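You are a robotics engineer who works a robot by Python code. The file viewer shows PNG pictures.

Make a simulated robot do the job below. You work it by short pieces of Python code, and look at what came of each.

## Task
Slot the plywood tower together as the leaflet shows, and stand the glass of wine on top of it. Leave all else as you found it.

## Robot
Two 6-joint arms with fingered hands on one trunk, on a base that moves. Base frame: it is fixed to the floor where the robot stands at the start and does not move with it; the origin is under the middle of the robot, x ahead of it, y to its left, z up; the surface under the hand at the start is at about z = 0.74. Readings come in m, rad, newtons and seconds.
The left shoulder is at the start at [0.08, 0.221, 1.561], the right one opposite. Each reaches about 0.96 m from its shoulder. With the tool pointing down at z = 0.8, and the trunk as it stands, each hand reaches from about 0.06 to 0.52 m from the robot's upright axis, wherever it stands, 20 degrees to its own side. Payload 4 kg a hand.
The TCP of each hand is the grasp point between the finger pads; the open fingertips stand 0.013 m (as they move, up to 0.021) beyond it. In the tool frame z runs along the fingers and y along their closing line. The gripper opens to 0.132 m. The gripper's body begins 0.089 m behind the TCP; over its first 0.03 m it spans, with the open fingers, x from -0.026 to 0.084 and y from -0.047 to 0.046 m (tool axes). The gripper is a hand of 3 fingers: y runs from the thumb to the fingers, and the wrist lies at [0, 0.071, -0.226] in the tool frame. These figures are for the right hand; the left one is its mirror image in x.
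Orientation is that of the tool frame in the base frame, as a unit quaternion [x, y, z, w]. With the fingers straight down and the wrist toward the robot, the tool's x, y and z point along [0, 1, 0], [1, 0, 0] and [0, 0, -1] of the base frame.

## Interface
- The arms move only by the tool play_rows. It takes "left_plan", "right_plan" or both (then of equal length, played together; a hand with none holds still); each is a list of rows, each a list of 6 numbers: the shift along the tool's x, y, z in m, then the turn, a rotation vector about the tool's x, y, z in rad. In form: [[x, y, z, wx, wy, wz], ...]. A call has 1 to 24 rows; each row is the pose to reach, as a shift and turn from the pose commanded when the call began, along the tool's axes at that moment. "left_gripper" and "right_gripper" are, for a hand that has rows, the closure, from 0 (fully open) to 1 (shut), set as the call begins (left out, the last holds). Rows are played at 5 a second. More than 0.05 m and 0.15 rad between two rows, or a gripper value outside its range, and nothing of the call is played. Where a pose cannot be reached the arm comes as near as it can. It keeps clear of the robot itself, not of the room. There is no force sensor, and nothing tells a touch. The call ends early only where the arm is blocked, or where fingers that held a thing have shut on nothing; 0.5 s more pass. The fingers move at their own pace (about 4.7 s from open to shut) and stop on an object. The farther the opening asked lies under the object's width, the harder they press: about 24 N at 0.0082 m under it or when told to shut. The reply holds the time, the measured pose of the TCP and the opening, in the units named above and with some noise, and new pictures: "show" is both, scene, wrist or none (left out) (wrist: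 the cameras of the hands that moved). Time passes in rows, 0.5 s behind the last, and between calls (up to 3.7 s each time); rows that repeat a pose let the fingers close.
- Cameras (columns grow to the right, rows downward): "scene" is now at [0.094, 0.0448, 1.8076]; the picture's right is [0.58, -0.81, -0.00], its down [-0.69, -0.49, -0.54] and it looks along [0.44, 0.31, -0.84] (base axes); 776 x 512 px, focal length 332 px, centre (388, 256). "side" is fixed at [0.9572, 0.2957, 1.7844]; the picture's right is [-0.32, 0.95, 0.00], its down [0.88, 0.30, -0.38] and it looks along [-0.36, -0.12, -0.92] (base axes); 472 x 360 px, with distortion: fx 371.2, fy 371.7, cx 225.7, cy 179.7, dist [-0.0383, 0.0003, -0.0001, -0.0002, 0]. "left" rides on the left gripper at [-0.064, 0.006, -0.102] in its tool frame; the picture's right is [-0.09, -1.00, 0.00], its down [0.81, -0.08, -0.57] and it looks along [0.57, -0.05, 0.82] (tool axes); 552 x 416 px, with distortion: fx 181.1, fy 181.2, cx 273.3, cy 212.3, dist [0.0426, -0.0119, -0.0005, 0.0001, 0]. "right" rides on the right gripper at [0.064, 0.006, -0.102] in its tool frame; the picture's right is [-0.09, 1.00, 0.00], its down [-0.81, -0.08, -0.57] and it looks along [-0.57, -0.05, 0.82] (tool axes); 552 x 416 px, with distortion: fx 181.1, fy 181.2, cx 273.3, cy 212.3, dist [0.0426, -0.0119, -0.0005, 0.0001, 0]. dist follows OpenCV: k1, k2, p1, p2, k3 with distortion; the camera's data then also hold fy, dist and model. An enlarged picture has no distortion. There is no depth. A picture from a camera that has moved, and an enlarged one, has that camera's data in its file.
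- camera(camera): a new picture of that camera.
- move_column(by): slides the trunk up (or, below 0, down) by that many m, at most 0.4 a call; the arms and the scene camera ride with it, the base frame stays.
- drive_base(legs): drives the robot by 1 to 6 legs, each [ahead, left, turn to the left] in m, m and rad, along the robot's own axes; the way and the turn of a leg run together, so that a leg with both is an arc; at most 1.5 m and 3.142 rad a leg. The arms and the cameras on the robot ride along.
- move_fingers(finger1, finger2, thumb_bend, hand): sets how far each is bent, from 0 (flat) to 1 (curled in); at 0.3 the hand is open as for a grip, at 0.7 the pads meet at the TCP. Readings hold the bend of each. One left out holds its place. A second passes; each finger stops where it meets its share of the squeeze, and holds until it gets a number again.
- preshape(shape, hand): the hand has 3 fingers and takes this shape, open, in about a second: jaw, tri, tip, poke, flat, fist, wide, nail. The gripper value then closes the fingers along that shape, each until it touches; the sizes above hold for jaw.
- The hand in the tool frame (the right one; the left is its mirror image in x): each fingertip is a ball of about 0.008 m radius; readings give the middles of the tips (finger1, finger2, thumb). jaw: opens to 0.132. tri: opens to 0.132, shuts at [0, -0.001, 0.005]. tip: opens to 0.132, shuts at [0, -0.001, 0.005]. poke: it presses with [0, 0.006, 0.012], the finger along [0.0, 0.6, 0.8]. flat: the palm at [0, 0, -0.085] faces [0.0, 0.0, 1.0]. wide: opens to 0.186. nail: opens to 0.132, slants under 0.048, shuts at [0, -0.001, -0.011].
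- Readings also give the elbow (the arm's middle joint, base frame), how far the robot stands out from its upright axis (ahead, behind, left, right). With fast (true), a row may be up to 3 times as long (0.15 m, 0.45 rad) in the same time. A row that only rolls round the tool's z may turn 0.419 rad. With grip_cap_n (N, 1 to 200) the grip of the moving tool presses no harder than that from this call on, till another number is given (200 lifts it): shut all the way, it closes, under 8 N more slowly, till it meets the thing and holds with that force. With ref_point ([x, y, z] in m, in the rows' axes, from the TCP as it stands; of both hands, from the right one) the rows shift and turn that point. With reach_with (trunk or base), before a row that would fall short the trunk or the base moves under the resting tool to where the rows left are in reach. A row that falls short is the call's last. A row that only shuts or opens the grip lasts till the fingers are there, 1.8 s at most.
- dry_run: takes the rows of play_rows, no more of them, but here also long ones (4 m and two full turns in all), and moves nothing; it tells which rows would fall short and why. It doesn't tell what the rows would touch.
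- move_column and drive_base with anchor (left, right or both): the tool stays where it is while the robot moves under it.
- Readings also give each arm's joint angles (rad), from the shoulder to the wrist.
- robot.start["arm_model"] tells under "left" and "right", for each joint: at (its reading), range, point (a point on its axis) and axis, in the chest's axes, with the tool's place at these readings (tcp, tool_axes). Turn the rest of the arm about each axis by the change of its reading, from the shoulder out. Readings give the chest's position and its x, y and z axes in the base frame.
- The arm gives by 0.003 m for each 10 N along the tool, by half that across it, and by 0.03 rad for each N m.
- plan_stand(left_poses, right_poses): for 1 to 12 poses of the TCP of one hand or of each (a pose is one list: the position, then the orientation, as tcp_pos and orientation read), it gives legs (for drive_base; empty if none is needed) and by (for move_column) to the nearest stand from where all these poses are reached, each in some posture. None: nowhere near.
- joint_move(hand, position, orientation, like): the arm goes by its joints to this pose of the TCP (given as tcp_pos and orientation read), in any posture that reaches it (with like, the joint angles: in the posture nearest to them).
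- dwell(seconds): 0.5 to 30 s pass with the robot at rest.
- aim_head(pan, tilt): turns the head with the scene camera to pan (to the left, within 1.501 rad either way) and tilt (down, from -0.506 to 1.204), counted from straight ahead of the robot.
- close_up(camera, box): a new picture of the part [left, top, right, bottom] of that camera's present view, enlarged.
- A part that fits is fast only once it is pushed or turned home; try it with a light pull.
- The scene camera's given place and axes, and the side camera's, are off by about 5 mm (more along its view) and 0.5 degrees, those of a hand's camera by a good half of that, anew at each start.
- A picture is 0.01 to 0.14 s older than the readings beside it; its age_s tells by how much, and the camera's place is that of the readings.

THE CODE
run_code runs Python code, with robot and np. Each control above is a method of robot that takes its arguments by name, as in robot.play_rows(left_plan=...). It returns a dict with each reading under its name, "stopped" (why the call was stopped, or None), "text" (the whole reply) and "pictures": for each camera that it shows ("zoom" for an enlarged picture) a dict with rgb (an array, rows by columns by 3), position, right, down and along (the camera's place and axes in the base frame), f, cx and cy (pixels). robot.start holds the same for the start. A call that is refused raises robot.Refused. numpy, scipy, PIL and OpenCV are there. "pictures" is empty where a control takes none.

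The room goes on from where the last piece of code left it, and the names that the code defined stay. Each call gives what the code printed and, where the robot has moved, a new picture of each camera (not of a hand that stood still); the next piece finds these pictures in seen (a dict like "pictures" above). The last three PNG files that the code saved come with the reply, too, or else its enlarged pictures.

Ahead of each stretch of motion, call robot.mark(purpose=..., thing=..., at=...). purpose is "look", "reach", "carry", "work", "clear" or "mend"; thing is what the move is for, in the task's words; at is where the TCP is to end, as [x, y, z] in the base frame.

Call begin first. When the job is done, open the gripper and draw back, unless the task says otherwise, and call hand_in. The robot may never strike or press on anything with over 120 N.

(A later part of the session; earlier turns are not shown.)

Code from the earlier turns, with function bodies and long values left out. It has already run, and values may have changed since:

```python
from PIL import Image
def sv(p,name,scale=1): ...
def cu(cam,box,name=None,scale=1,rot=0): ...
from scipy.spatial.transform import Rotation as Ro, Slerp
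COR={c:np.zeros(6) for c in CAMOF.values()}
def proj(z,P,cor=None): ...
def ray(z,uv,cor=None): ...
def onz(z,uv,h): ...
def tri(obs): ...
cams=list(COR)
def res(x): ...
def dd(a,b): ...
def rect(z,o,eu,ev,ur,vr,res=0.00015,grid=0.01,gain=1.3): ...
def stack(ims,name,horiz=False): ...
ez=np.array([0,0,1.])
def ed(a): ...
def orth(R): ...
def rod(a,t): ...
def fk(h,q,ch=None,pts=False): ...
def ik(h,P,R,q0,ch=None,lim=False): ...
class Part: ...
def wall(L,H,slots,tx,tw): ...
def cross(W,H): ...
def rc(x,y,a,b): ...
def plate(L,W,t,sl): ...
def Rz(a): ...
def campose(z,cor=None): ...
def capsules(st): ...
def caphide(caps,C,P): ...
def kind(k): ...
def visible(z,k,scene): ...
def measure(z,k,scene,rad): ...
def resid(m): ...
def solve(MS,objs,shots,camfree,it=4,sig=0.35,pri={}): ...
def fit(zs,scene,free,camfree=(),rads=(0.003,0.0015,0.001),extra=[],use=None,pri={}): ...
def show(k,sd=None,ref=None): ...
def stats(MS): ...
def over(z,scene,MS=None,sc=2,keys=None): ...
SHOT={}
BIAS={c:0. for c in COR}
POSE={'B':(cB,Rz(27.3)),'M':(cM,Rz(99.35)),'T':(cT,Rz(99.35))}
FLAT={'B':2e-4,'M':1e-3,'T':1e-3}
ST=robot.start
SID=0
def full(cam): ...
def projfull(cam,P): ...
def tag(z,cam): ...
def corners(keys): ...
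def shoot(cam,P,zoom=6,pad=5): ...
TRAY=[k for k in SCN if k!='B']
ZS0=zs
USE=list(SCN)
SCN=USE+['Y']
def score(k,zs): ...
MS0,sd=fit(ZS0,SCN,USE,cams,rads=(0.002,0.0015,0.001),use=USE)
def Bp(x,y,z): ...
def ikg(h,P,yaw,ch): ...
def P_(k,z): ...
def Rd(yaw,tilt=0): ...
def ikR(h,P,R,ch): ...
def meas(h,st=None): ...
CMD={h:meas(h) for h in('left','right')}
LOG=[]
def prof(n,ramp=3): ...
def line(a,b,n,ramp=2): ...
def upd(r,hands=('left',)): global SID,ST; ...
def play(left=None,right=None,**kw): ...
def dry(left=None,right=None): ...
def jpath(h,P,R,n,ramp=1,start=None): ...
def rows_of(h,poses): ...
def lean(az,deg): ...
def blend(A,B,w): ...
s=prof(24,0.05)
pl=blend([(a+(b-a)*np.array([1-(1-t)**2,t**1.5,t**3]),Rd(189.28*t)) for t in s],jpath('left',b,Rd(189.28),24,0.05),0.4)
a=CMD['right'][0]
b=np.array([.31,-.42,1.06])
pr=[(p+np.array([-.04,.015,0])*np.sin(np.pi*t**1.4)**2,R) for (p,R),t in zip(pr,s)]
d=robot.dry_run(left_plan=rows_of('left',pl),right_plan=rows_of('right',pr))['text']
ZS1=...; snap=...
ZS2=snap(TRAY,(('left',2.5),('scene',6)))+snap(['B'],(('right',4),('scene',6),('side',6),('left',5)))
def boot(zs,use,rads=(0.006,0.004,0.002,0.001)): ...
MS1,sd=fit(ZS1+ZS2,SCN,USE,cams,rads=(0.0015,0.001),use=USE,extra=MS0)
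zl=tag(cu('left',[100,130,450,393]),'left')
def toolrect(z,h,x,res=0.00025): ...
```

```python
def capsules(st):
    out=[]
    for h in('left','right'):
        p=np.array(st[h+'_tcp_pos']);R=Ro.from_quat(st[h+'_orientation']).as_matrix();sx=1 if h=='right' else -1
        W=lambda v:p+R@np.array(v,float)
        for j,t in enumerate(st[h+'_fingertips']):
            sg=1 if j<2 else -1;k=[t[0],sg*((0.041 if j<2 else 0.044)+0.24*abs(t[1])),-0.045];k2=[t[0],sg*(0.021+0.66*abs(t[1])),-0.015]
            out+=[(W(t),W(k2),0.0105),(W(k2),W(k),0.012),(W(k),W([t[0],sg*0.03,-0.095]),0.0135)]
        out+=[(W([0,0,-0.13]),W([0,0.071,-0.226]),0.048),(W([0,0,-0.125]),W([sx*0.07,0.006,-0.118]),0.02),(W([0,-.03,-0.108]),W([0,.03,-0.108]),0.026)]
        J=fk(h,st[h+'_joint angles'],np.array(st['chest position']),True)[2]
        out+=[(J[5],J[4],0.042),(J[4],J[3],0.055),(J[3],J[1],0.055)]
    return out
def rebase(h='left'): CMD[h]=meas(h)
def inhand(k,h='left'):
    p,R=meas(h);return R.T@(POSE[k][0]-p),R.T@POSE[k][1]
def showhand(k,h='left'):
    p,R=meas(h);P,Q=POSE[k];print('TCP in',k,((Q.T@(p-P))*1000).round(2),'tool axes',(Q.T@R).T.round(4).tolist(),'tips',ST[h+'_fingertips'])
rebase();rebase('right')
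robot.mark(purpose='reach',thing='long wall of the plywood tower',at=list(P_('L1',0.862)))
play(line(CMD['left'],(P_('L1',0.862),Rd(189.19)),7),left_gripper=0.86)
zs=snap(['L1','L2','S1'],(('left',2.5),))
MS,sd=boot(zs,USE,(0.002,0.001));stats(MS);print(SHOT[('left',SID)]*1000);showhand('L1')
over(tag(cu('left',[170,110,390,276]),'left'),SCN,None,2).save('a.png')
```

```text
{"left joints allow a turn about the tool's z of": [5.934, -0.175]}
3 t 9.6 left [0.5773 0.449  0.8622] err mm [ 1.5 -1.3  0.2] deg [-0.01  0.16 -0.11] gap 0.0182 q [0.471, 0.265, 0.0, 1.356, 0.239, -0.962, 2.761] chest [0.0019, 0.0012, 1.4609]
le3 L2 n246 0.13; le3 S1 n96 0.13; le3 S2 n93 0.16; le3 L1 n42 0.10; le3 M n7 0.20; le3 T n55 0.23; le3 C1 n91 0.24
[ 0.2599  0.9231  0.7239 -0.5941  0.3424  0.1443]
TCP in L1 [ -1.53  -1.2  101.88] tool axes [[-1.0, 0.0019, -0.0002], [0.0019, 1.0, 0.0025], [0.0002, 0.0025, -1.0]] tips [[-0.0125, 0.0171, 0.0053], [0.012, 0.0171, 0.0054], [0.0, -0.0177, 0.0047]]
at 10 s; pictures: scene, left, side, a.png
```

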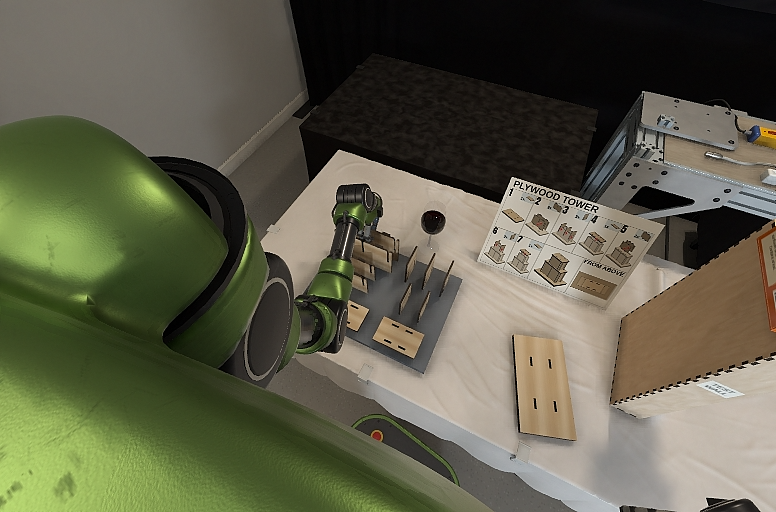

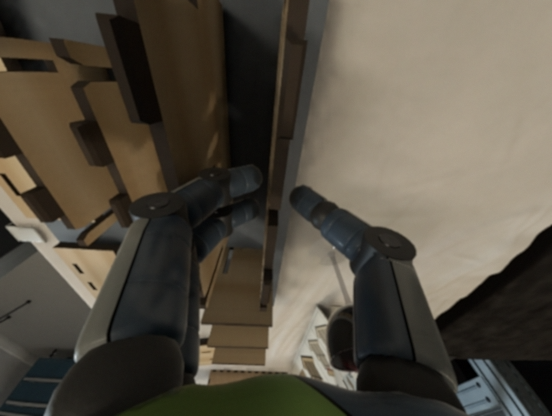

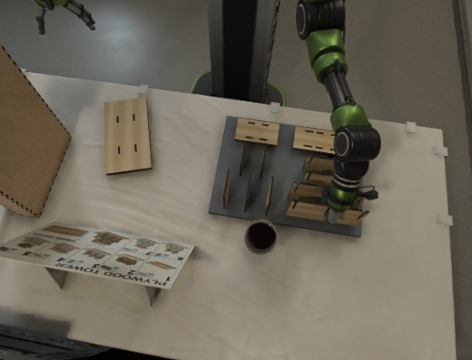

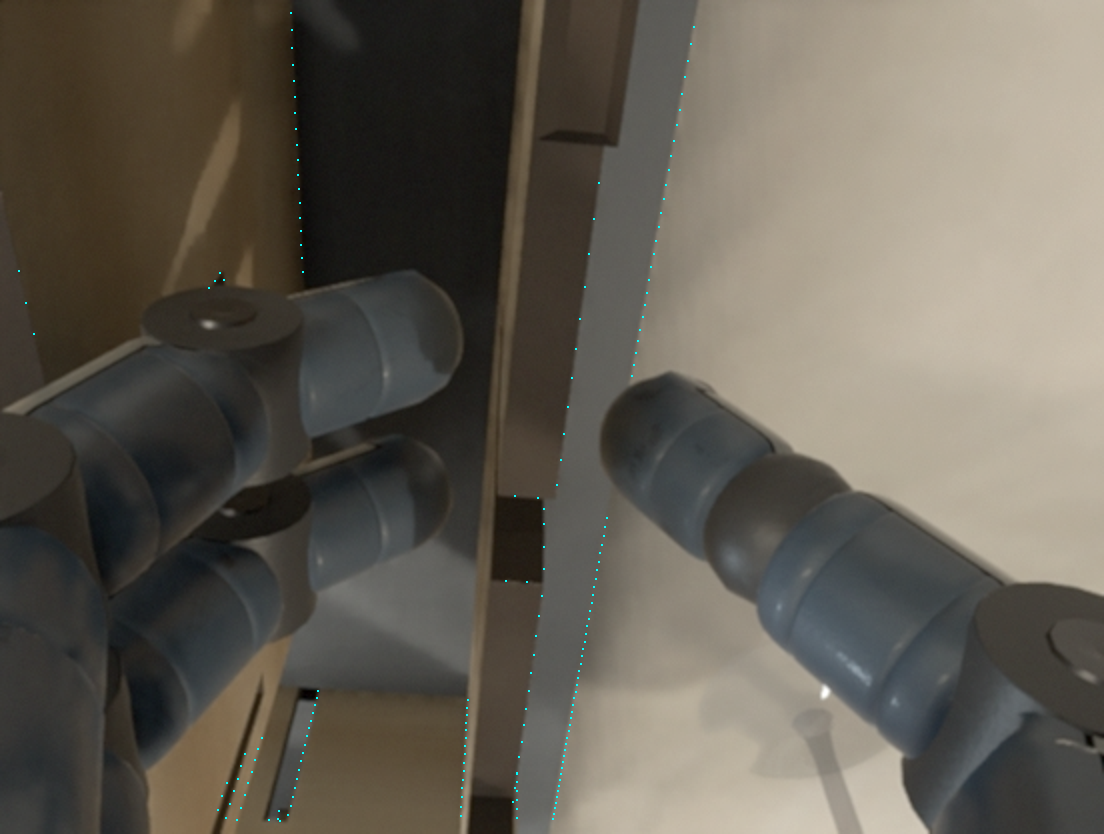

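```python
STS={0:robot.start,**{l[0]:l[2] for l in LOG}}
for h in('left','right'):
  for sid,zz in((0,ZS0),(1,ZS1),(2,ZS2),(3,zs)):
    z=[z for z in zz if z['cam']==h]
    if not z: continue
    z=z[0];p,R=meas(h,STS[sid]);Rc=orth(np.stack([z['right'],z['down'],z['along']],1))
    pf,Rf=fk(h,STS[sid][h+'_joint angles'],np.array(STS[sid]['chest position']))
    print(h,sid,(R.T@(z['position']-p)*1000).round(2),Ro.from_matrix(R.T@Rc).as_rotvec(),z['age_s'],'fk-read',((pf-p)*1000).round(1))
r=robot.camera(camera='left');print(r['text']);print({k:v for k,v in r['pictures']['left'].items() if k!='rgb'});print({k:v for k,v in seen['left'].items() if k!='rgb'})
print(ST['text'])
```

```text
left 0 [ -63.98    7.18 -102.3 ] [-0.4624  0.5086 -1.6068] 0.039 fk-read [-2.8 -3.1  3.1]
left 1 [ -64.52    5.27 -101.47] [-0.4615  0.5081 -1.6095] 0.043 fk-read [-2.5 -4.   2.3]
left 2 [ -61.82    6.11 -102.27] [-0.46    0.5079 -1.6083] 0.045 fk-read [-3.  -3.1  1.7]
left 3 [ -65.64    6.6  -100.77] [-0.4623  0.5071 -1.6085] 0.048 fk-read [-4.5 -0.7  0.4]
right 0 [  61.83    4.74 -102.19] [-0.4639 -0.5045  1.605 ] 0.033 fk-read [-5.1 -4.   1.1]
right 1 [  64.02    6.17 -102.17] [-0.4635 -0.5079  1.6079] 0.037 fk-read [-3.2 -3.8  1.1]
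right 2 [  62.9     6.02 -103.25] [-0.4659 -0.5073  1.6082] 0.039 fk-read [-3.8 -2.   1.4]
taken
{'position': array([0.5607, 0.5128, 0.963 ]), 'right': array([ 0.968 ,  0.2507, -0.0036]), 'down': array([ 0.2074, -0.7924,  0.5737]), 'along': array([ 0.141 , -0.5561, -0.8191]), 'f': 181.1, 'cx': 273.3, 'cy': 212.3, 'fy': 181.2, 'dist': array([ 0.0426, -0.0119, -0.0005,  0.0001,  0.    ]), 'model': 'radial', 'age_s': 0.048}
{'position': array([0.5607, 0.5128, 0.963 ]), 'right': array([ 0.968 ,  0.2507, -0.0036]), 'down': array([ 0.2074, -0.7924,  0.5737]), 'along': array([ 0.141 , -0.5561, -0.8191]), 'f': 181.1, 'cx': 273.3, 'cy': 212.3, 'fy': 181.2, 'dist': array([ 0.0426, -0.0119, -0.0005,  0.0001,  0.    ]), 'model': 'radial', 'age_s': 0.048}
t: 9.6
left_tcp_pos: [0.5773, 0.449, 0.8622]
left_orientation: [0.761, -0.649, -0.001, 0.001]
left_finger_gap: 0.0182
left_shape: jaw
left_bend: [0.64, 0.64, 0.65]
left_fingertips: [[-0.0125, 0.0171, 0.0053], [0.012, 0.0171, 0.0054], [0.0, -0.0177, 0.0047]]
left_joint angles: [0.471, 0.265, 0.0, 1.356, 0.239, -0.962, 2.761]
left_elbow: [0.2022, 0.2795, 1.1114]
right_tcp_pos: [0.3097, -0.4225, 0.9579]
right_orientation: [-0.245, 0.969, 0.001, 0.002]
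right_finger_gap: 0.132
right_shape: jaw
right_bend: [0.3, 0.3, 0.3]
right_fingertips: [[0.0115, 0.074, 0.0057], [-0.012, 0.0743, 0.0053], [-0.0005, -0.0747, 0.0045]]
right_joint angles: [0.628, -0.349, 0.0, 2.293, -0.288, -1.307, -2.707]
right_elbow: [0.0055, -0.166, 1.0969]
left joints allow a turn about the tool's z of: [5.934, -0.175]
trunk travel left (down, up): [-0.713, 0.127]
robot x, y, heading: [0.0013, -0.0001, -0.0]
stands out: [0.639, 0.29, 0.538, 0.503]
chest position: [0.0019, 0.0012, 1.4609]
chest axes: [[1.0, 0.0, -0.0016], [0.0, 1.0, -0.0004], [0.0016, 0.0004, 1.0]]
head pan, tilt: [0.618, 0.995]
at 10 s; pictures: none, as the robot has not moved
```

```python
MNT={'left':(np.array([-.064,.0062,-.1019]),Ro.from_rotvec([-.4618,.5078,-1.608]).as_matrix()),'right':(np.array([.064,.0062,-.1019]),Ro.from_rotvec([-.4618,-.5078,1.608]).as_matrix())}
def vtcp(zz,h='left'):
    z=[z for z in zz if z['cam']==h][0];C,Rc=campose(z,{h:np.zeros(6)});R=Rc@MNT[h][1].T;return C-R@MNT[h][0],R
def rel(T,k):
    P,Q=POSE[k] if isinstance(k,str) else k;return Q.T@(T[0]-P),Q.T@T[1]
def fmt(T): return 'mm %s ypr %s'%((T[0]*1000).round(2),Ro.from_matrix(T[1]).as_euler('ZYX',degrees=True).round(2))
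ZS3=zs;MS3=MS
for zz in(ZS1,ZS2,ZS3): print(fmt(rel(vtcp(zz),'L1')))
for i in(1,2,3): print('read',fmt(rel(meas('left',STS[i]),'L1')))
```

```text
mm [ -1.89   1.1  266.4 ] ypr [179.92  -0.01 179.9 ]
mm [ -2.2    0.86 166.51] ypr [179.9    0.06 179.94]
mm [ -1.07  -1.14 100.71] ypr [179.91  -0.01 179.83]
read mm [ -1.37   1.76 266.58] ypr [179.89   0.01 179.86]
read mm [ -1.     1.47 166.68] ypr [179.89   0.01 179.86]
read mm [ -1.53  -1.2  101.88] ypr [179.89   0.01 179.86]
at 10 s; pictures: none, as the robot has not moved
```

```python
def W_(k,v): return POSE[k][0]+POSE[k][1]@np.array(v,float)
CMD['left']=vtcp(ZS3)
g=(W_('L1',[0,0.0003,0.1007]),Rd(189.19))
play([g]*4,left_gripper=1.0)
zs=snap(['L1','L2','S1'],(('left',2.5),('scene',6),('side',6)))
POSE0=dict(POSE);MSCAL=MS0+MS1+MS3
FLAT.pop('L1')
MS,sd=fit(zs,SCN,['L1'],rads=(0.003,0.0015,0.001),use=USE);stats(MS)
print('wall moved',fmt(rel(POSE['L1'],POSE0['L1'])),'tcp',fmt(rel(vtcp(zs),'L1')),ST['left_fingertips'])
over(tag(cu('left',[170,110,390,276]),'left'),SCN,None,1).save('a.png')
```

```text
{"left joints allow a turn about the tool's z of": [5.934, -0.175]}
4 t 11.5 left [0.5749 0.4517 0.8622] err mm [-0.7  1.4  1.2] deg [-0.21 -0.42  0.47] gap 0.0041 q [0.476, 0.258, 0.0, 1.365, 0.244, -0.955, 2.763] chest [0.002, 0.0013, 1.4609]
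le4 L2 n231 0.14; le4 S1 n101 0.13; le4 S2 n92 0.15; le4 L1 n32 0.07; le4 M n6 0.10; le4 T n49 0.24; le4 C1 n64 0.22; sc4 L1 n69 0.04; sc4 L2 n126 0.05; sc4 S1 n80 0.07; sc4 S2 n71 0.05; sc4 C1 n219 0.07; sc4 C2 n128 0.06; sc4 D1 n41 0.05; sc4 D2 n4 0.10; si4 L1 n688 0.09; si4 L2 n196 0.07; si4 S1 n131 0.07; si4 S2 n37 0.32
wall moved mm [ 0.3  -0.14  1.04] ypr [ 0.01 -0.11 -0.66] tcp mm [-0.1  -1.07 99.74] ypr [-179.64   -0.31  179.72] [[-0.0121, 0.0092, 0.0039], [0.0125, 0.0087, 0.0041], [0.0002, -0.0061, 0.0029]]
at 12 s; pictures: scene, left, side, a.png
```

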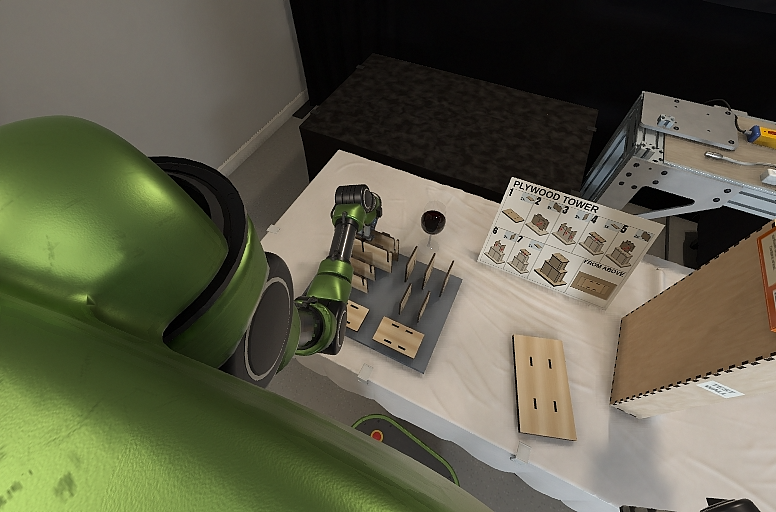

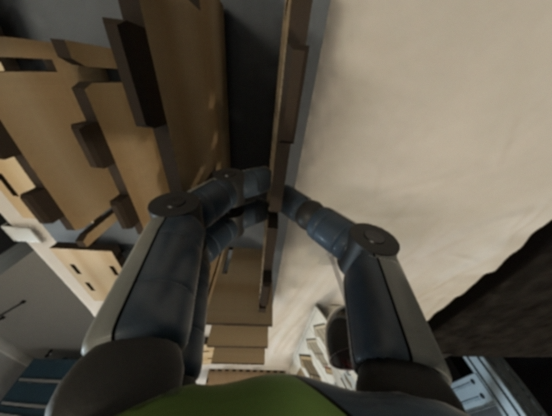

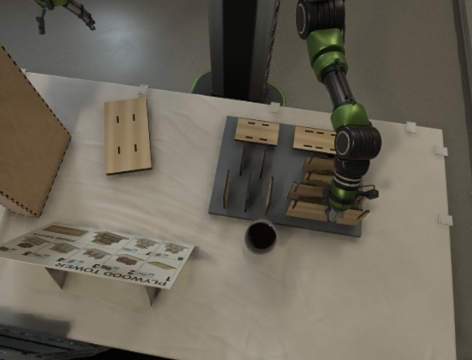

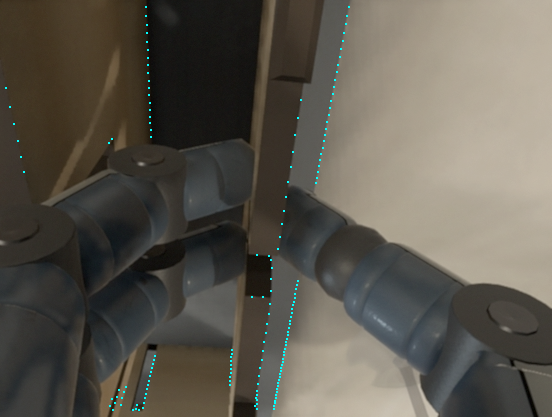

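```python
src2=r'''
def mul(A,B): return A[0]+A[1]@B[0],A[1]@B[1]
def inv(A): return -A[1].T@A[0],A[1].T
def rounded(pts,rad):
    pts=[np.array(p,float) for p in pts];out=[pts[0]]
    for i in range(1,len(pts)-1):
        a,b,c=pts[i-1:i+2];r=rad[i-1];r=(r,r) if np.isscalar(r) else r
        p0=b+(a-b)/np.linalg.norm(a-b)*r[0];p2=b+(c-b)/np.linalg.norm(c-b)*r[1]
        out+=list(np.linspace(out[-1],p0,40)[1:])+[(1-t)**2*p0+2*t*(1-t)*b+t*t*p2 for t in np.linspace(0,1,30)[1:]]
    return np.array(out+list(np.linspace(out[-1],pts[-1],40)[1:]))
def route(h,pts,rad,R1,rs=(0,1),vmax=0.047,wmax=0.138,acc=0.016,Rf=None,start=None):
    a=start or CMD[h];P=rounded([a[0]]+list(pts),rad);s=np.r_[0,np.cumsum(np.linalg.norm(np.diff(P,axis=0),axis=1)+1e-9)]
    S=np.linspace(0,s[-1],600);w=Ro.from_matrix(R1@a[1].T).as_rotvec()
    def pose(x):
        u=np.clip((x/s[-1]-rs[0])/(rs[1]-rs[0]),0,1);u=0.5*u+0.5*u*u*(3-2*u)
        return np.array([np.interp(x,s,P[:,i]) for i in range(3)]),(Rf(u) if Rf else Ro.from_rotvec(u*w).as_matrix()@a[1])
    D=[pose(x) for x in S];dw=np.array([Ro.from_matrix(p[1].T@q[1]).magnitude() for p,q in zip(D,D[1:])])
    e=np.r_[0,np.cumsum(np.maximum(np.diff(S),dw*vmax/wmax))]
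    for n in range(2,80):
        v=np.minimum(vmax,acc*(np.minimum(np.arange(1,n+1),np.arange(n,0,-1))-0.5))
        if v.sum()>=e[-1]: break
    return [pose(x) for x in np.interp(np.cumsum(v)/v.sum()*e[-1],e,S)]
def boxdist(k,P):
    m=kind(k);q=(P-POSE[k][0])@POSE[k][1]@m.A;hi=m.hi+[0,0.008*bool(m.tabs),0]
    return np.linalg.norm(np.maximum(0,np.maximum(m.lo-q,q-hi)),axis=1)
GL=np.array([0.7175,0.3045,0.74])
def envdist(P):
    g=np.hypot(np.maximum(0,np.hypot(*(P[:,:2]-GL[:2]).T)-0.044),np.maximum(0,P[:,2]-GL[2]-0.215))
    u=ed(7.2);q=P-[0.554,-0.364,0.74];q=np.c_[q@u,q@ed(97.2),q[:,2]]
    b=np.linalg.norm(np.maximum(0,np.maximum([0,-.1,0]-q,q-[.275,.01,.62])),axis=1)
    return {'glass':g,'box':b}
def clearance(h,path,held=None,gap=0.02,skip=()):
    out=[];pp=[CMD[h]]+path
    for a,b in zip(pp,pp[1:]):
        best=(9,'')
        for T in blend([a,a],[b,b],0.5)[:1]+[b]:
            st=dict(ST);st[h+'_tcp_pos']=T[0];st[h+'_orientation']=Ro.from_matrix(T[1]).as_quat();y=gap/2+.008
            st[h+'_fingertips']=[[-.012,y,.005],[.012,y,.005],[0,-y,.005]];st[h+'_joint angles']=ikR(h,*T,np.array(ST['chest position']))[1]
            cs=capsules(st);n=len(cs)//2;me,ot=(cs[:n],cs[n:]) if h=='left' else (cs[n:],cs[:n])
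            P=np.vstack([np.linspace(a_,b_,6) for a_,b_,r in me]);r=np.repeat([c[2]-0.003 for c in me],6);nh=len(P)
            if held:
                O=mul(T,held[1]);X=O[0]+kind(held[0]).S[::2,:3]@O[1].T
                if kind(held[0]).tabs: X=np.vstack([X,X-0.012*ez])
                P=np.vstack([P,X]);r=np.r_[r,np.zeros(len(X))]
            Q=np.vstack([np.linspace(a_,b_,6) for a_,b_,r_ in ot]);rq=np.repeat([c[2] for c in ot],6)
            D={k:boxdist(k,P) for k in SCN if k not in skip and not(held and k==held[0])};D.update(envdist(P));D['arm']=(np.linalg.norm(P[:,None]-Q[None],axis=2)-rq).min(1)
            for k,d in D.items():
                if k not in skip: best=min(best,((d-r).min(),k+('*' if (d-r).argmin()<nh else '')))
        out.append('%d%s'%(best[0]*1000,best[1]))
    print('clear',' '.join(out))
def check(h,path,held=None,gap=0.02,skip=()):
    print(len(path),'rows; min margin',min(round(float(ikR(h,p,R,np.array(ST['chest position']))[0]),2) for p,R in path));clearance(h,path,held,gap,skip)
    t=robot.dry_run(**{h+'_plan':rows_of(h,path[:24])})['text'].split('\n')[0];print(t);return t.startswith('every')
'''
exec(src2)
HELD=('L1',mul(inv(vtcp(zs)),POSE['L1']))
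def goal(x,y,z,yaw=0,ref='B'): return mul(POSE[ref],(np.array([x,y,z]),Rz(yaw)))
T=mul(goal(0,-.026,.035),inv(HELD[1]))
p=CMD['left'][0]
pl=route('left',[np.r_[p[:2],1.04],[.53,.05,1.025],T[0]],[(.04,.06),(.1,.15)],T[1],rs=(0.2,0.95))
check('left',pl,HELD,0.006)
```

```text
22 rows; min margin 0.07
clear 0Y 8Y 30L2* 42L2 41L2 44L2 40L2 37L2 36L2 37L2 50C2 48C3 43C3 40C3 67C3 111C3 92B 73B 53B 36B 26B 23B
every row is in reach
at 12 s; pictures: scene, side
```

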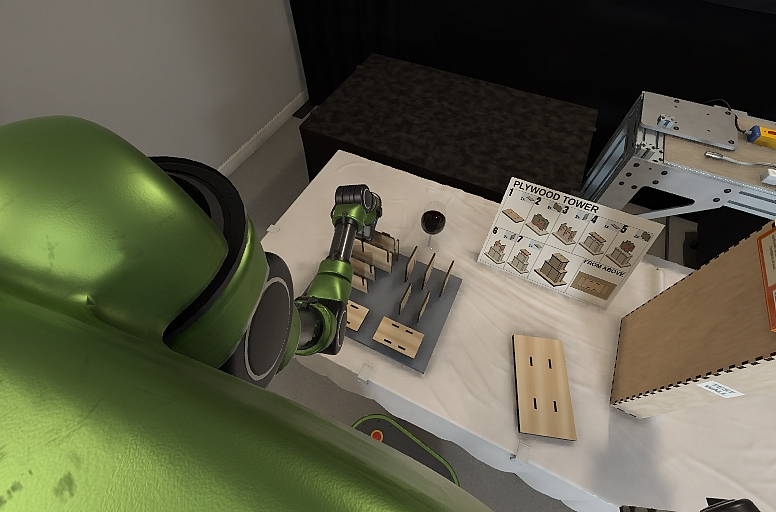

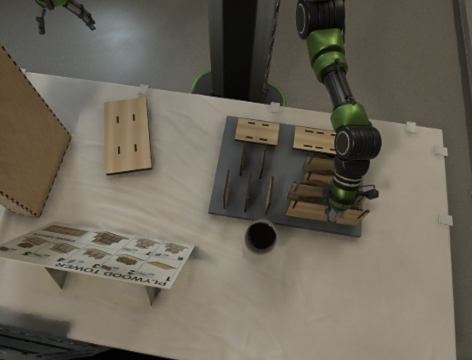

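```python
pl=route('left',[np.r_[p[:2],1.04],[.53,.05,1.025],T[0]],[(.04,.06),(.1,.15)],T[1],rs=(0.16,0.9),acc=0.011)
if check('left',pl,HELD,0.006) and len(pl)<=24:
    robot.mark(purpose='carry',thing='long wall of the plywood tower',at=list(mul(goal(0,-.026,0),inv(HELD[1]))[0]))
    play(pl)
    POSE['L1']=mul(meas('left'),HELD[1])
    CAMS=(('scene',6),('side',6),('left',2.5),('right',5))
    zs=snap(['L1','B'],CAMS)
    fit(zs,SCN,[],rads=(0.003,0.0015),use=['B'])
    MS,sd=fit(zs,SCN,['L1'],rads=(0.004,0.002,0.001),use=['B','L1']);stats(MS);show('L1',sd,'B')
    def views(P,name='a.png',zooms=(('scene',4),('side',4),('right',3.5),('left',2)),ov=True):
        ims=[]
        for cam,zm in zooms:
            zz=shoot(cam,np.atleast_2d(P),zm)
            if zz: ims.append(over(zz[0],SCN if ov else [],None,520/zz[0]['rgb'].shape[0]))
        o=Image.new('RGB',(1480,520*((len(ims)+1)//2)))
        for i,im in enumerate(ims): o.paste(im,((i%2)*788,(i//2)*520))
        o.save(name)
    views(Bp(0,-.026,.06))
```

```text
23 rows; min margin 0.14
clear 0Y 2Y 20L2* 42L2 42L2 39L2 42L2 38L2 37L2 38L2 49L2 49C2 46C3 42C3 57C3 98C3 103B 80B 60B 44B 32B 25B 23B
every row is in reach
{"left joints allow a turn about the tool's z of": [1.396, -0.175]}
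5 t 17.4 left [ 0.5115 -0.2199  0.8935] err mm [ 4.3 -2.1 -0.2] deg [ 0.1  -0.24  0.35] gap 0.0045 q [-0.759, 0.471, 0.0, 1.143, 0.251, -0.96, 2.744] chest [0.0012, -0.001, 1.4608]
sc5 B n327 0.08; sc5 L1 n174 0.05; si5 B n453 0.11; si5 L1 n265 0.09; le5 B n163 0.12; le5 L1 n104 0.17; ri5 B n334 0.12; ri5 L1 n354 0.05
L1 in B mm [  3.56 -34.3   34.65] yaw,pitch,roll [ 0.48 -0.51 -3.36] sd [0.09 0.07 0.1 ] [0.03 0.05 0.02]
at 17 s; pictures: scene, left, side, a.png
```

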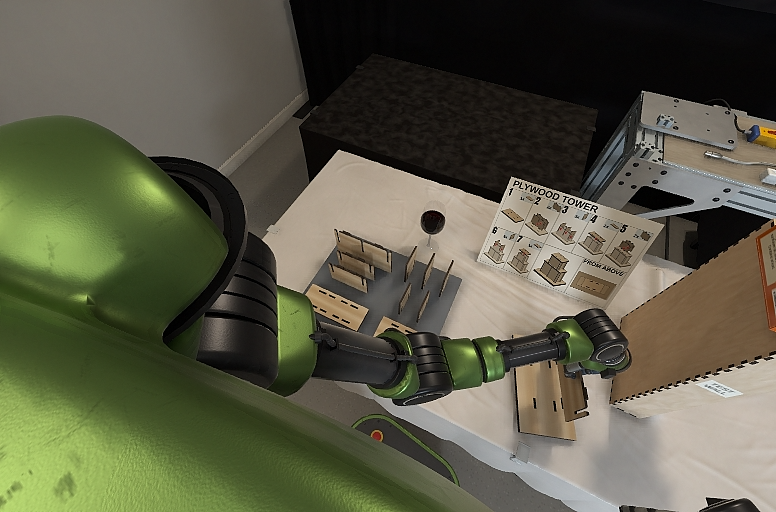

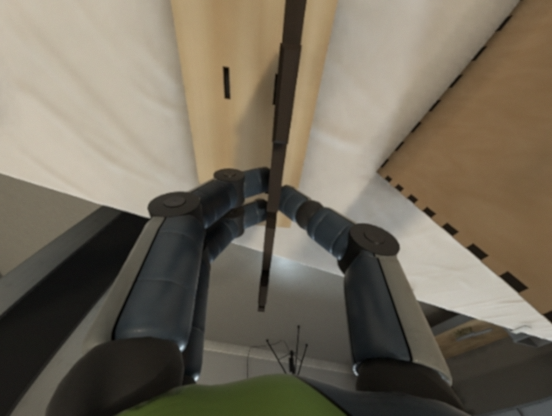

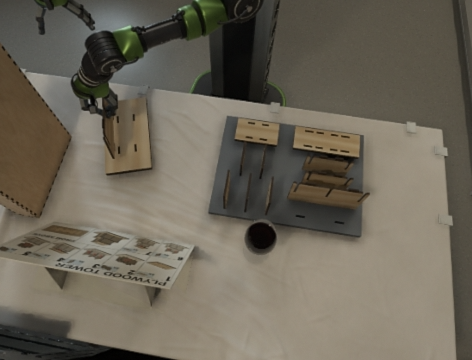

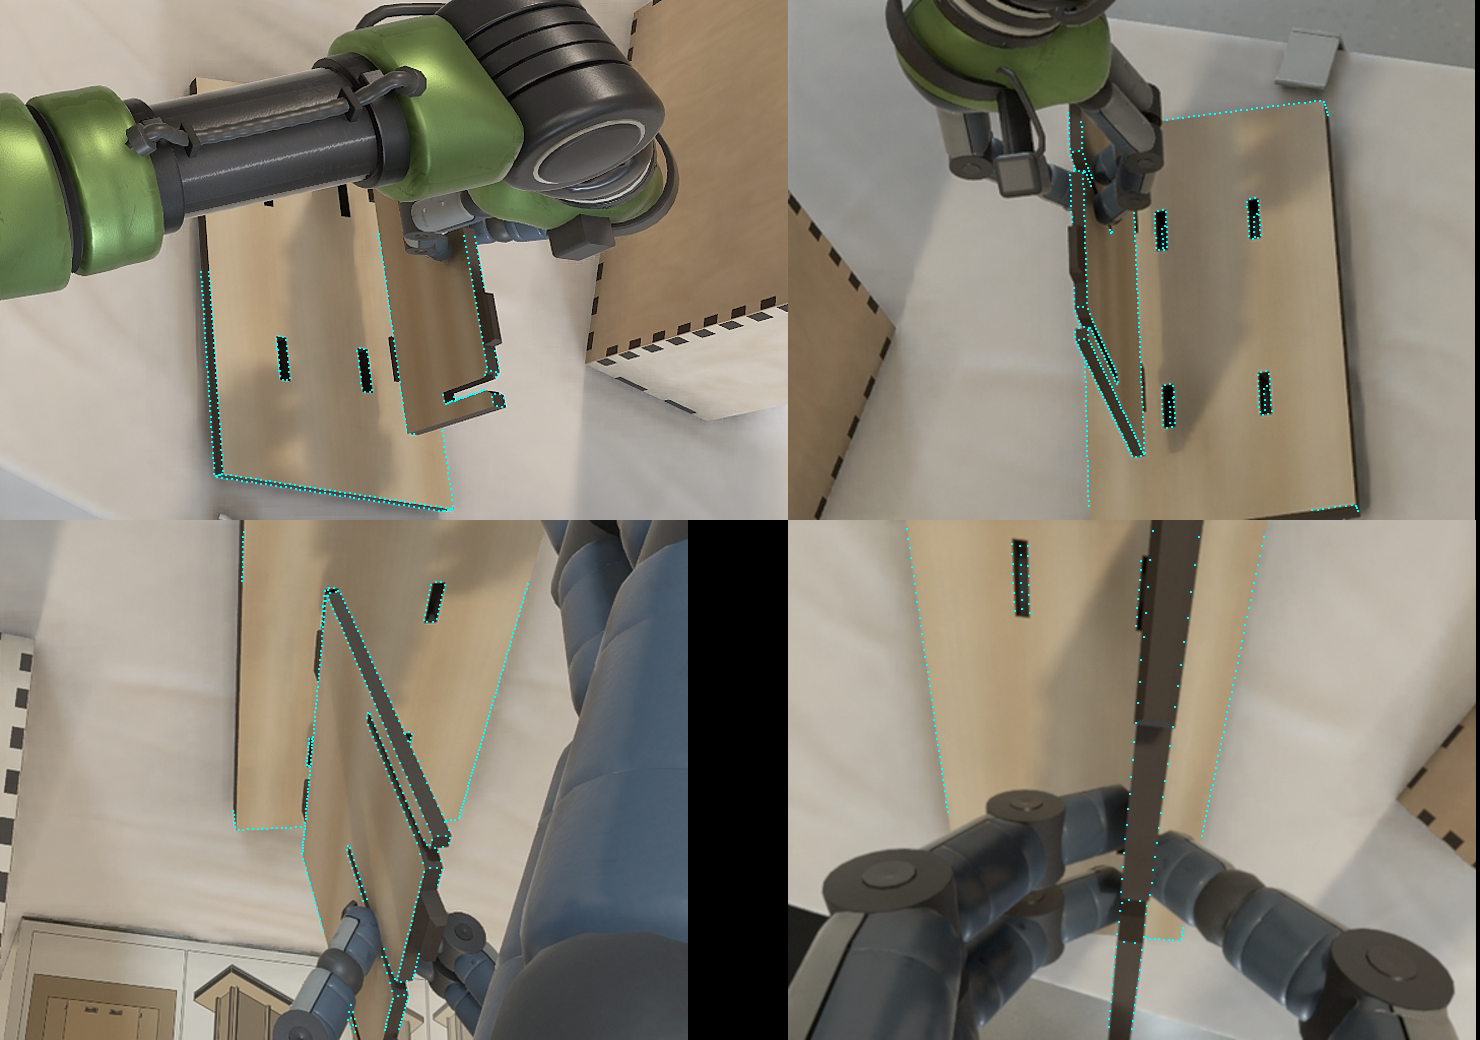

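```python
CMD['left']=vtcp(zs);HELD=('L1',mul(inv(CMD['left']),POSE['L1']));print(fmt(inv(HELD[1])),ST['left_fingertips'])
print({k:(v*1000).round(1) for k,v in SHOT.items() if k[1]==SID})
ims=[]
R=POSE['L1'][1]
for cam,x,y in(('scene',-.056,.0025),('right',-.056,-.0025),('side',.056,.0025)):
    z=shoot(cam,W_('L1',[x,0,0]),6)[0]
    ims.append(rect(z,W_('L1',[x,y,0]),R[:,0],R[:,2],(-.024,.024),(-.025,.01),0.0001,0.005,gain=1.6))
stack(ims,'a.png',True)
z=shoot('right',W_('L1',[-.056,0,0]),12)[0];sv((255*(z['rgb']/255.)**0.6).astype(np.uint8),'b.png',2)
```

```text
mm [ 0.1  -1.17 99.8 ] ypr [-179.86   -0.61  176.27] [[-0.0121, 0.0092, 0.0039], [0.0125, 0.0087, 0.0041], [0.0002, -0.0061, 0.0029]]
{('right', 5): array([-0.2,  0.3,  0. , -1.1,  1.4,  1.7]), ('side', 5): array([ 0.,  0.,  0., -0.,  0.,  0.]), ('scene', 5): array([ 0. ,  0.1, -0.1,  0.3,  0.1,  0.3]), ('left', 5): array([ 0.1,  0.1, -0.1, -0.5, -1.6, -0.3])}
at 17 s; pictures: a.png, b.png
```

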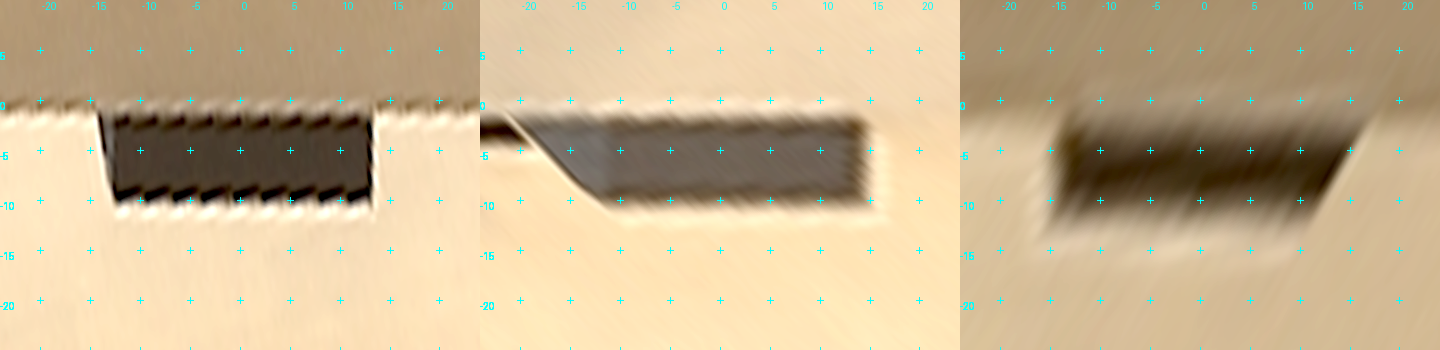

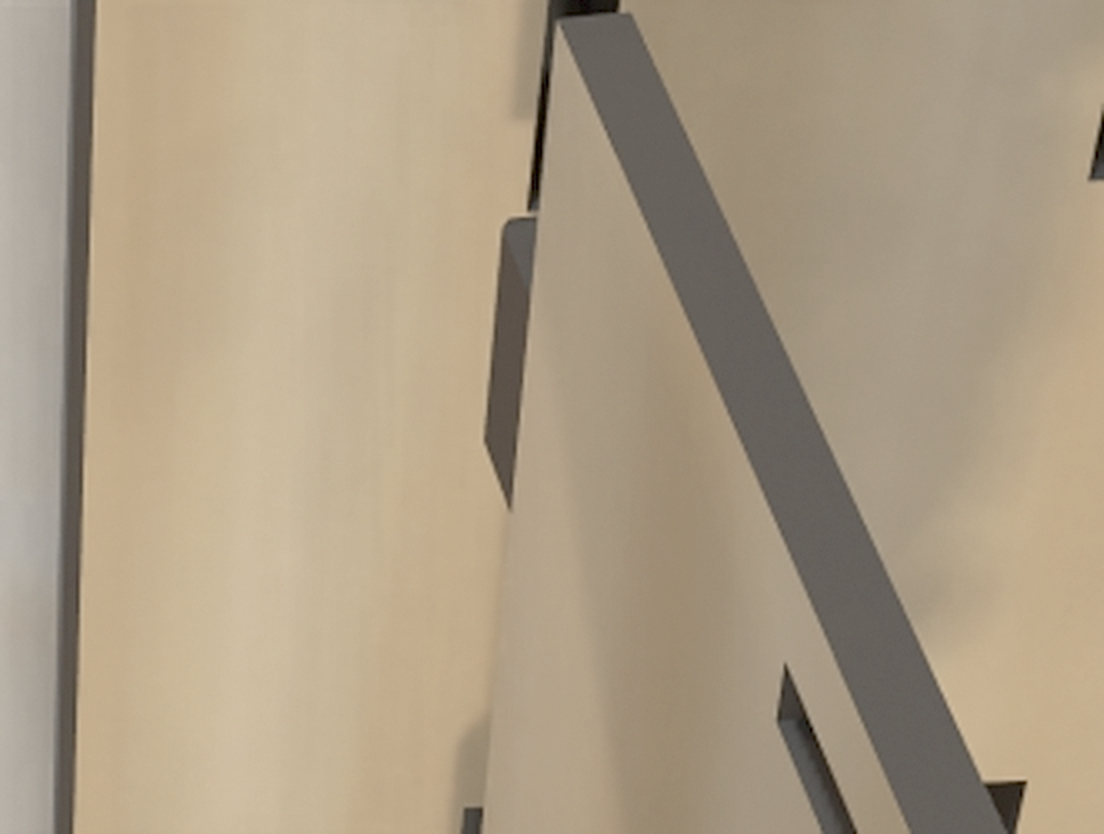

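```python
def track(k,refs=('B',),h='left',rads=(0.002,0.001),pred=True,cams_=None,free=(),view=None,pri={}):
    global zs,MS,sd,HELD
    if pred: POSE[k]=mul(CMD[h],HELD[1])
    zs=snap([k]+list(refs),cams_ or CAMS)
    fit(zs,SCN,[],rads=(0.003,0.0015),use=list(refs))
    MS,sd=fit(zs,SCN,[k]+list(free),rads=rads,use=list(refs)+[k],pri=pri);stats(MS)
    for o in [k]+list(free): show(o,sd,'B' if o!='B' else None)
    T=vtcp(zs,h);HELD=(k,mul(inv(T),POSE[k]))
    print('tcp in part',fmt(inv(HELD[1])),'| tcp-cmd (B axes)',(POSE['B'][1].T@(T[0]-CMD[h][0])*1000).round(2),np.degrees(POSE['B'][1].T@Ro.from_matrix(T[1]@CMD[h][1].T).as_rotvec()).round(2),ST[h+'_fingertips'])
    return T
T=mul(goal(0,-.026,.016),inv(HELD[1]))
play(line(CMD['left'],T,5))
Tv=track('L1');views(Bp(0,-.026,.04))
```

```text
{"left joints allow a turn about the tool's z of": [1.222, -0.175]}
6 t 18.8 left [ 0.5076 -0.2173  0.875 ] err mm [0.2 0.5 0.2] deg [-0.01 -0.11  0.23] gap 0.0045 q [-0.764, 0.51, 0.0, 1.037, 0.244, -0.949, 2.737] chest [0.0012, -0.0012, 1.4608]
sc6 B n321 0.07; sc6 L1 n172 0.05; si6 B n491 0.11; si6 L1 n274 0.08; le6 B n153 0.11; le6 L1 n109 0.20; ri6 B n368 0.14; ri6 L1 n418 0.05
L1 in B mm [  0.83 -25.48  15.22] yaw,pitch,roll [ 0.07  0.04 -0.13] sd [0.09 0.06 0.09] [0.03 0.04 0.02]
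tcp in part mm [ 0.3  -1.12 99.74] ypr [-179.89   -0.62  176.28] | tcp-cmd (B axes) [ 1.09  0.8  -0.83] [-0.14  0.04  0.05] [[-0.0121, 0.0092, 0.0039], [0.0125, 0.0087, 0.0041], [0.0002, -0.0061, 0.0029]]
at 19 s; pictures: scene, left, side, a.png
```

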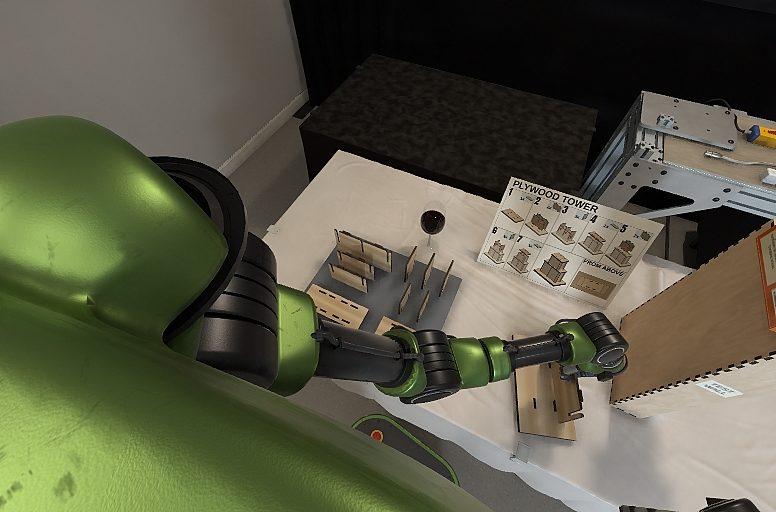

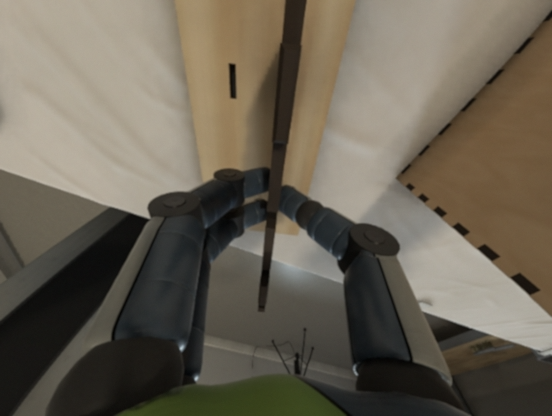

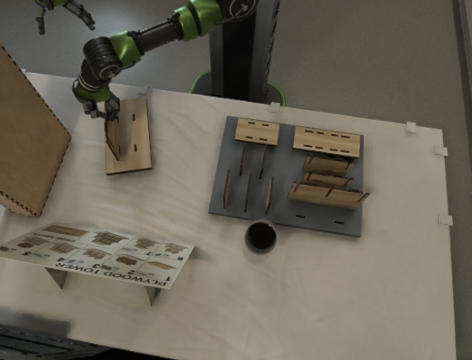

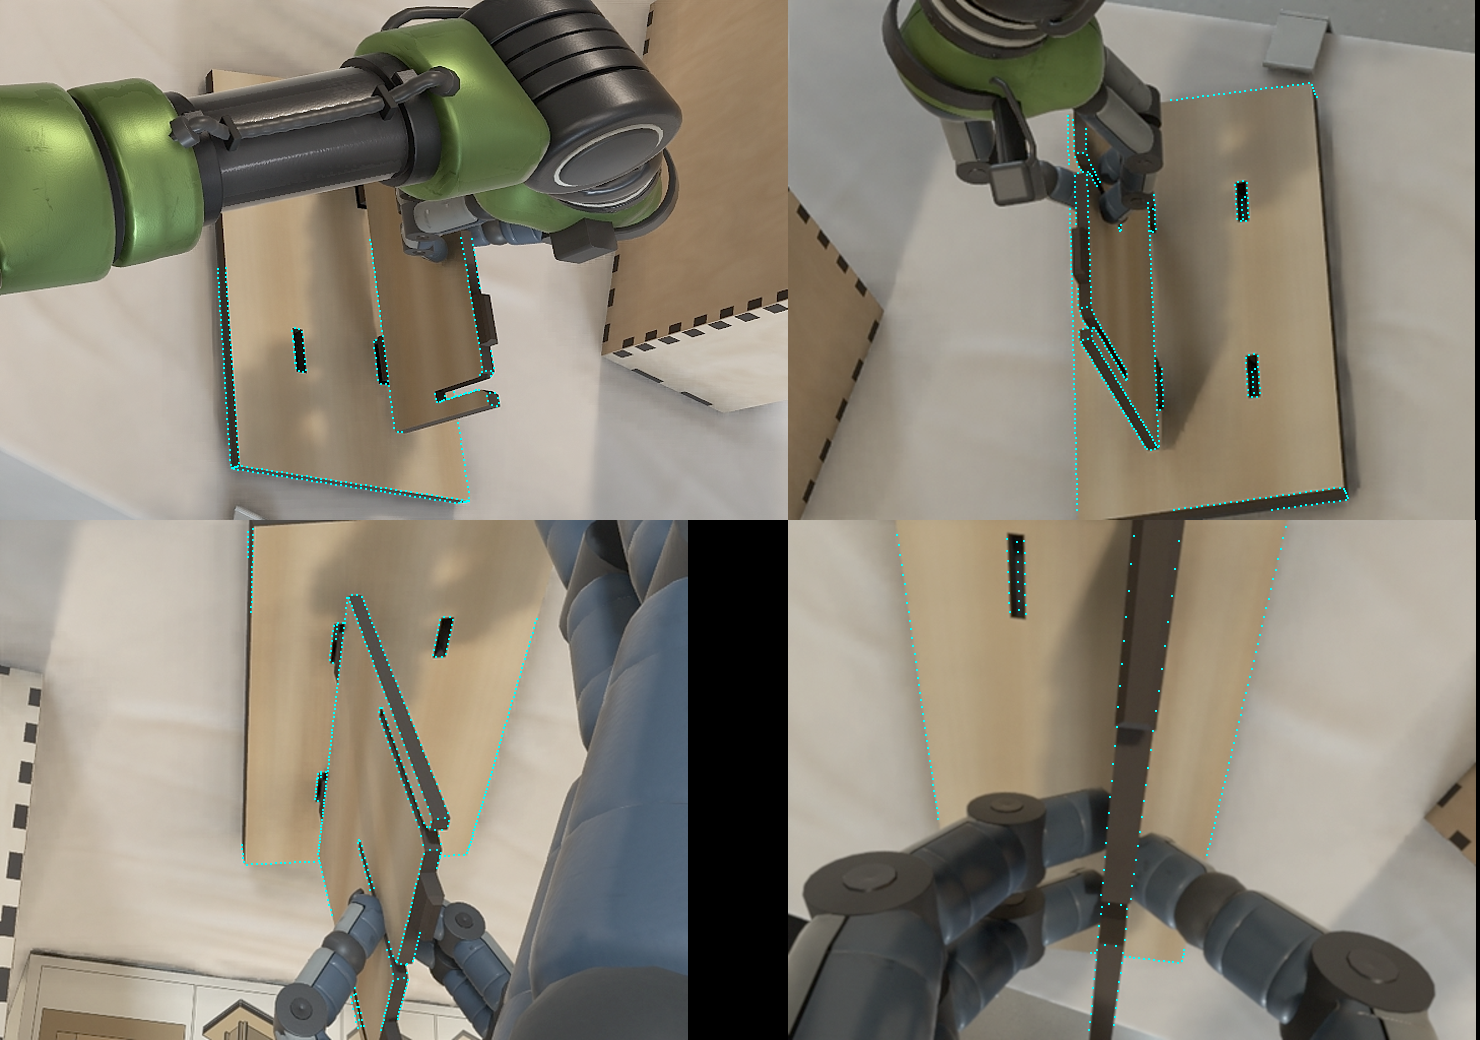

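```python
CMD['left']=Tv
def down(x,y,zlist,yaw=0,h='left',ref='B',**kw): return play(**{h:[mul(goal(x,y,z,yaw,ref),inv(HELD[1])) for z in zlist]},**kw)
robot.mark(purpose='work',thing='long wall into the base plate',at=list(mul(goal(0,-.026,0),inv(HELD[1]))[0]))
down(0,-.026,[.0145,.012,.009,.006])
Tv=track('L1');views(Bp(0,-.026,.04))
```

```text
{"left joints allow a turn about the tool's z of": [1.047, -0.175]}
7 t 19.9 left [ 0.5067 -0.2181  0.8642] err mm [-0.9 -0.5 -0.5] deg [ 0.01 -0.11  0.26] gap 0.0045 q [-0.766, 0.517, 0.0, 0.997, 0.25, -0.918, 2.728] chest [0.0012, -0.0012, 1.4608]
sc7 B n313 0.07; sc7 L1 n172 0.07; si7 B n487 0.11; si7 L1 n269 0.09; le7 B n138 0.13; le7 L1 n106 0.28; ri7 B n372 0.13; ri7 L1 n432 0.05
L1 in B mm [  0.34 -26.18   5.96] yaw,pitch,roll [ 0.06  0.03 -0.05] sd [0.09 0.07 0.09] [0.03 0.05 0.02]
tcp in part mm [ 1.79 -1.11 99.62] ypr [-179.88   -0.52  176.31] | tcp-cmd (B axes) [ 1.88 -0.08 -0.16] [-0.07 -0.07  0.06] [[-0.0121, 0.0092, 0.0039], [0.0125, 0.0087, 0.0041], [0.0002, -0.0061, 0.0029]]
at 20 s; pictures: scene, left, side, a.png
```

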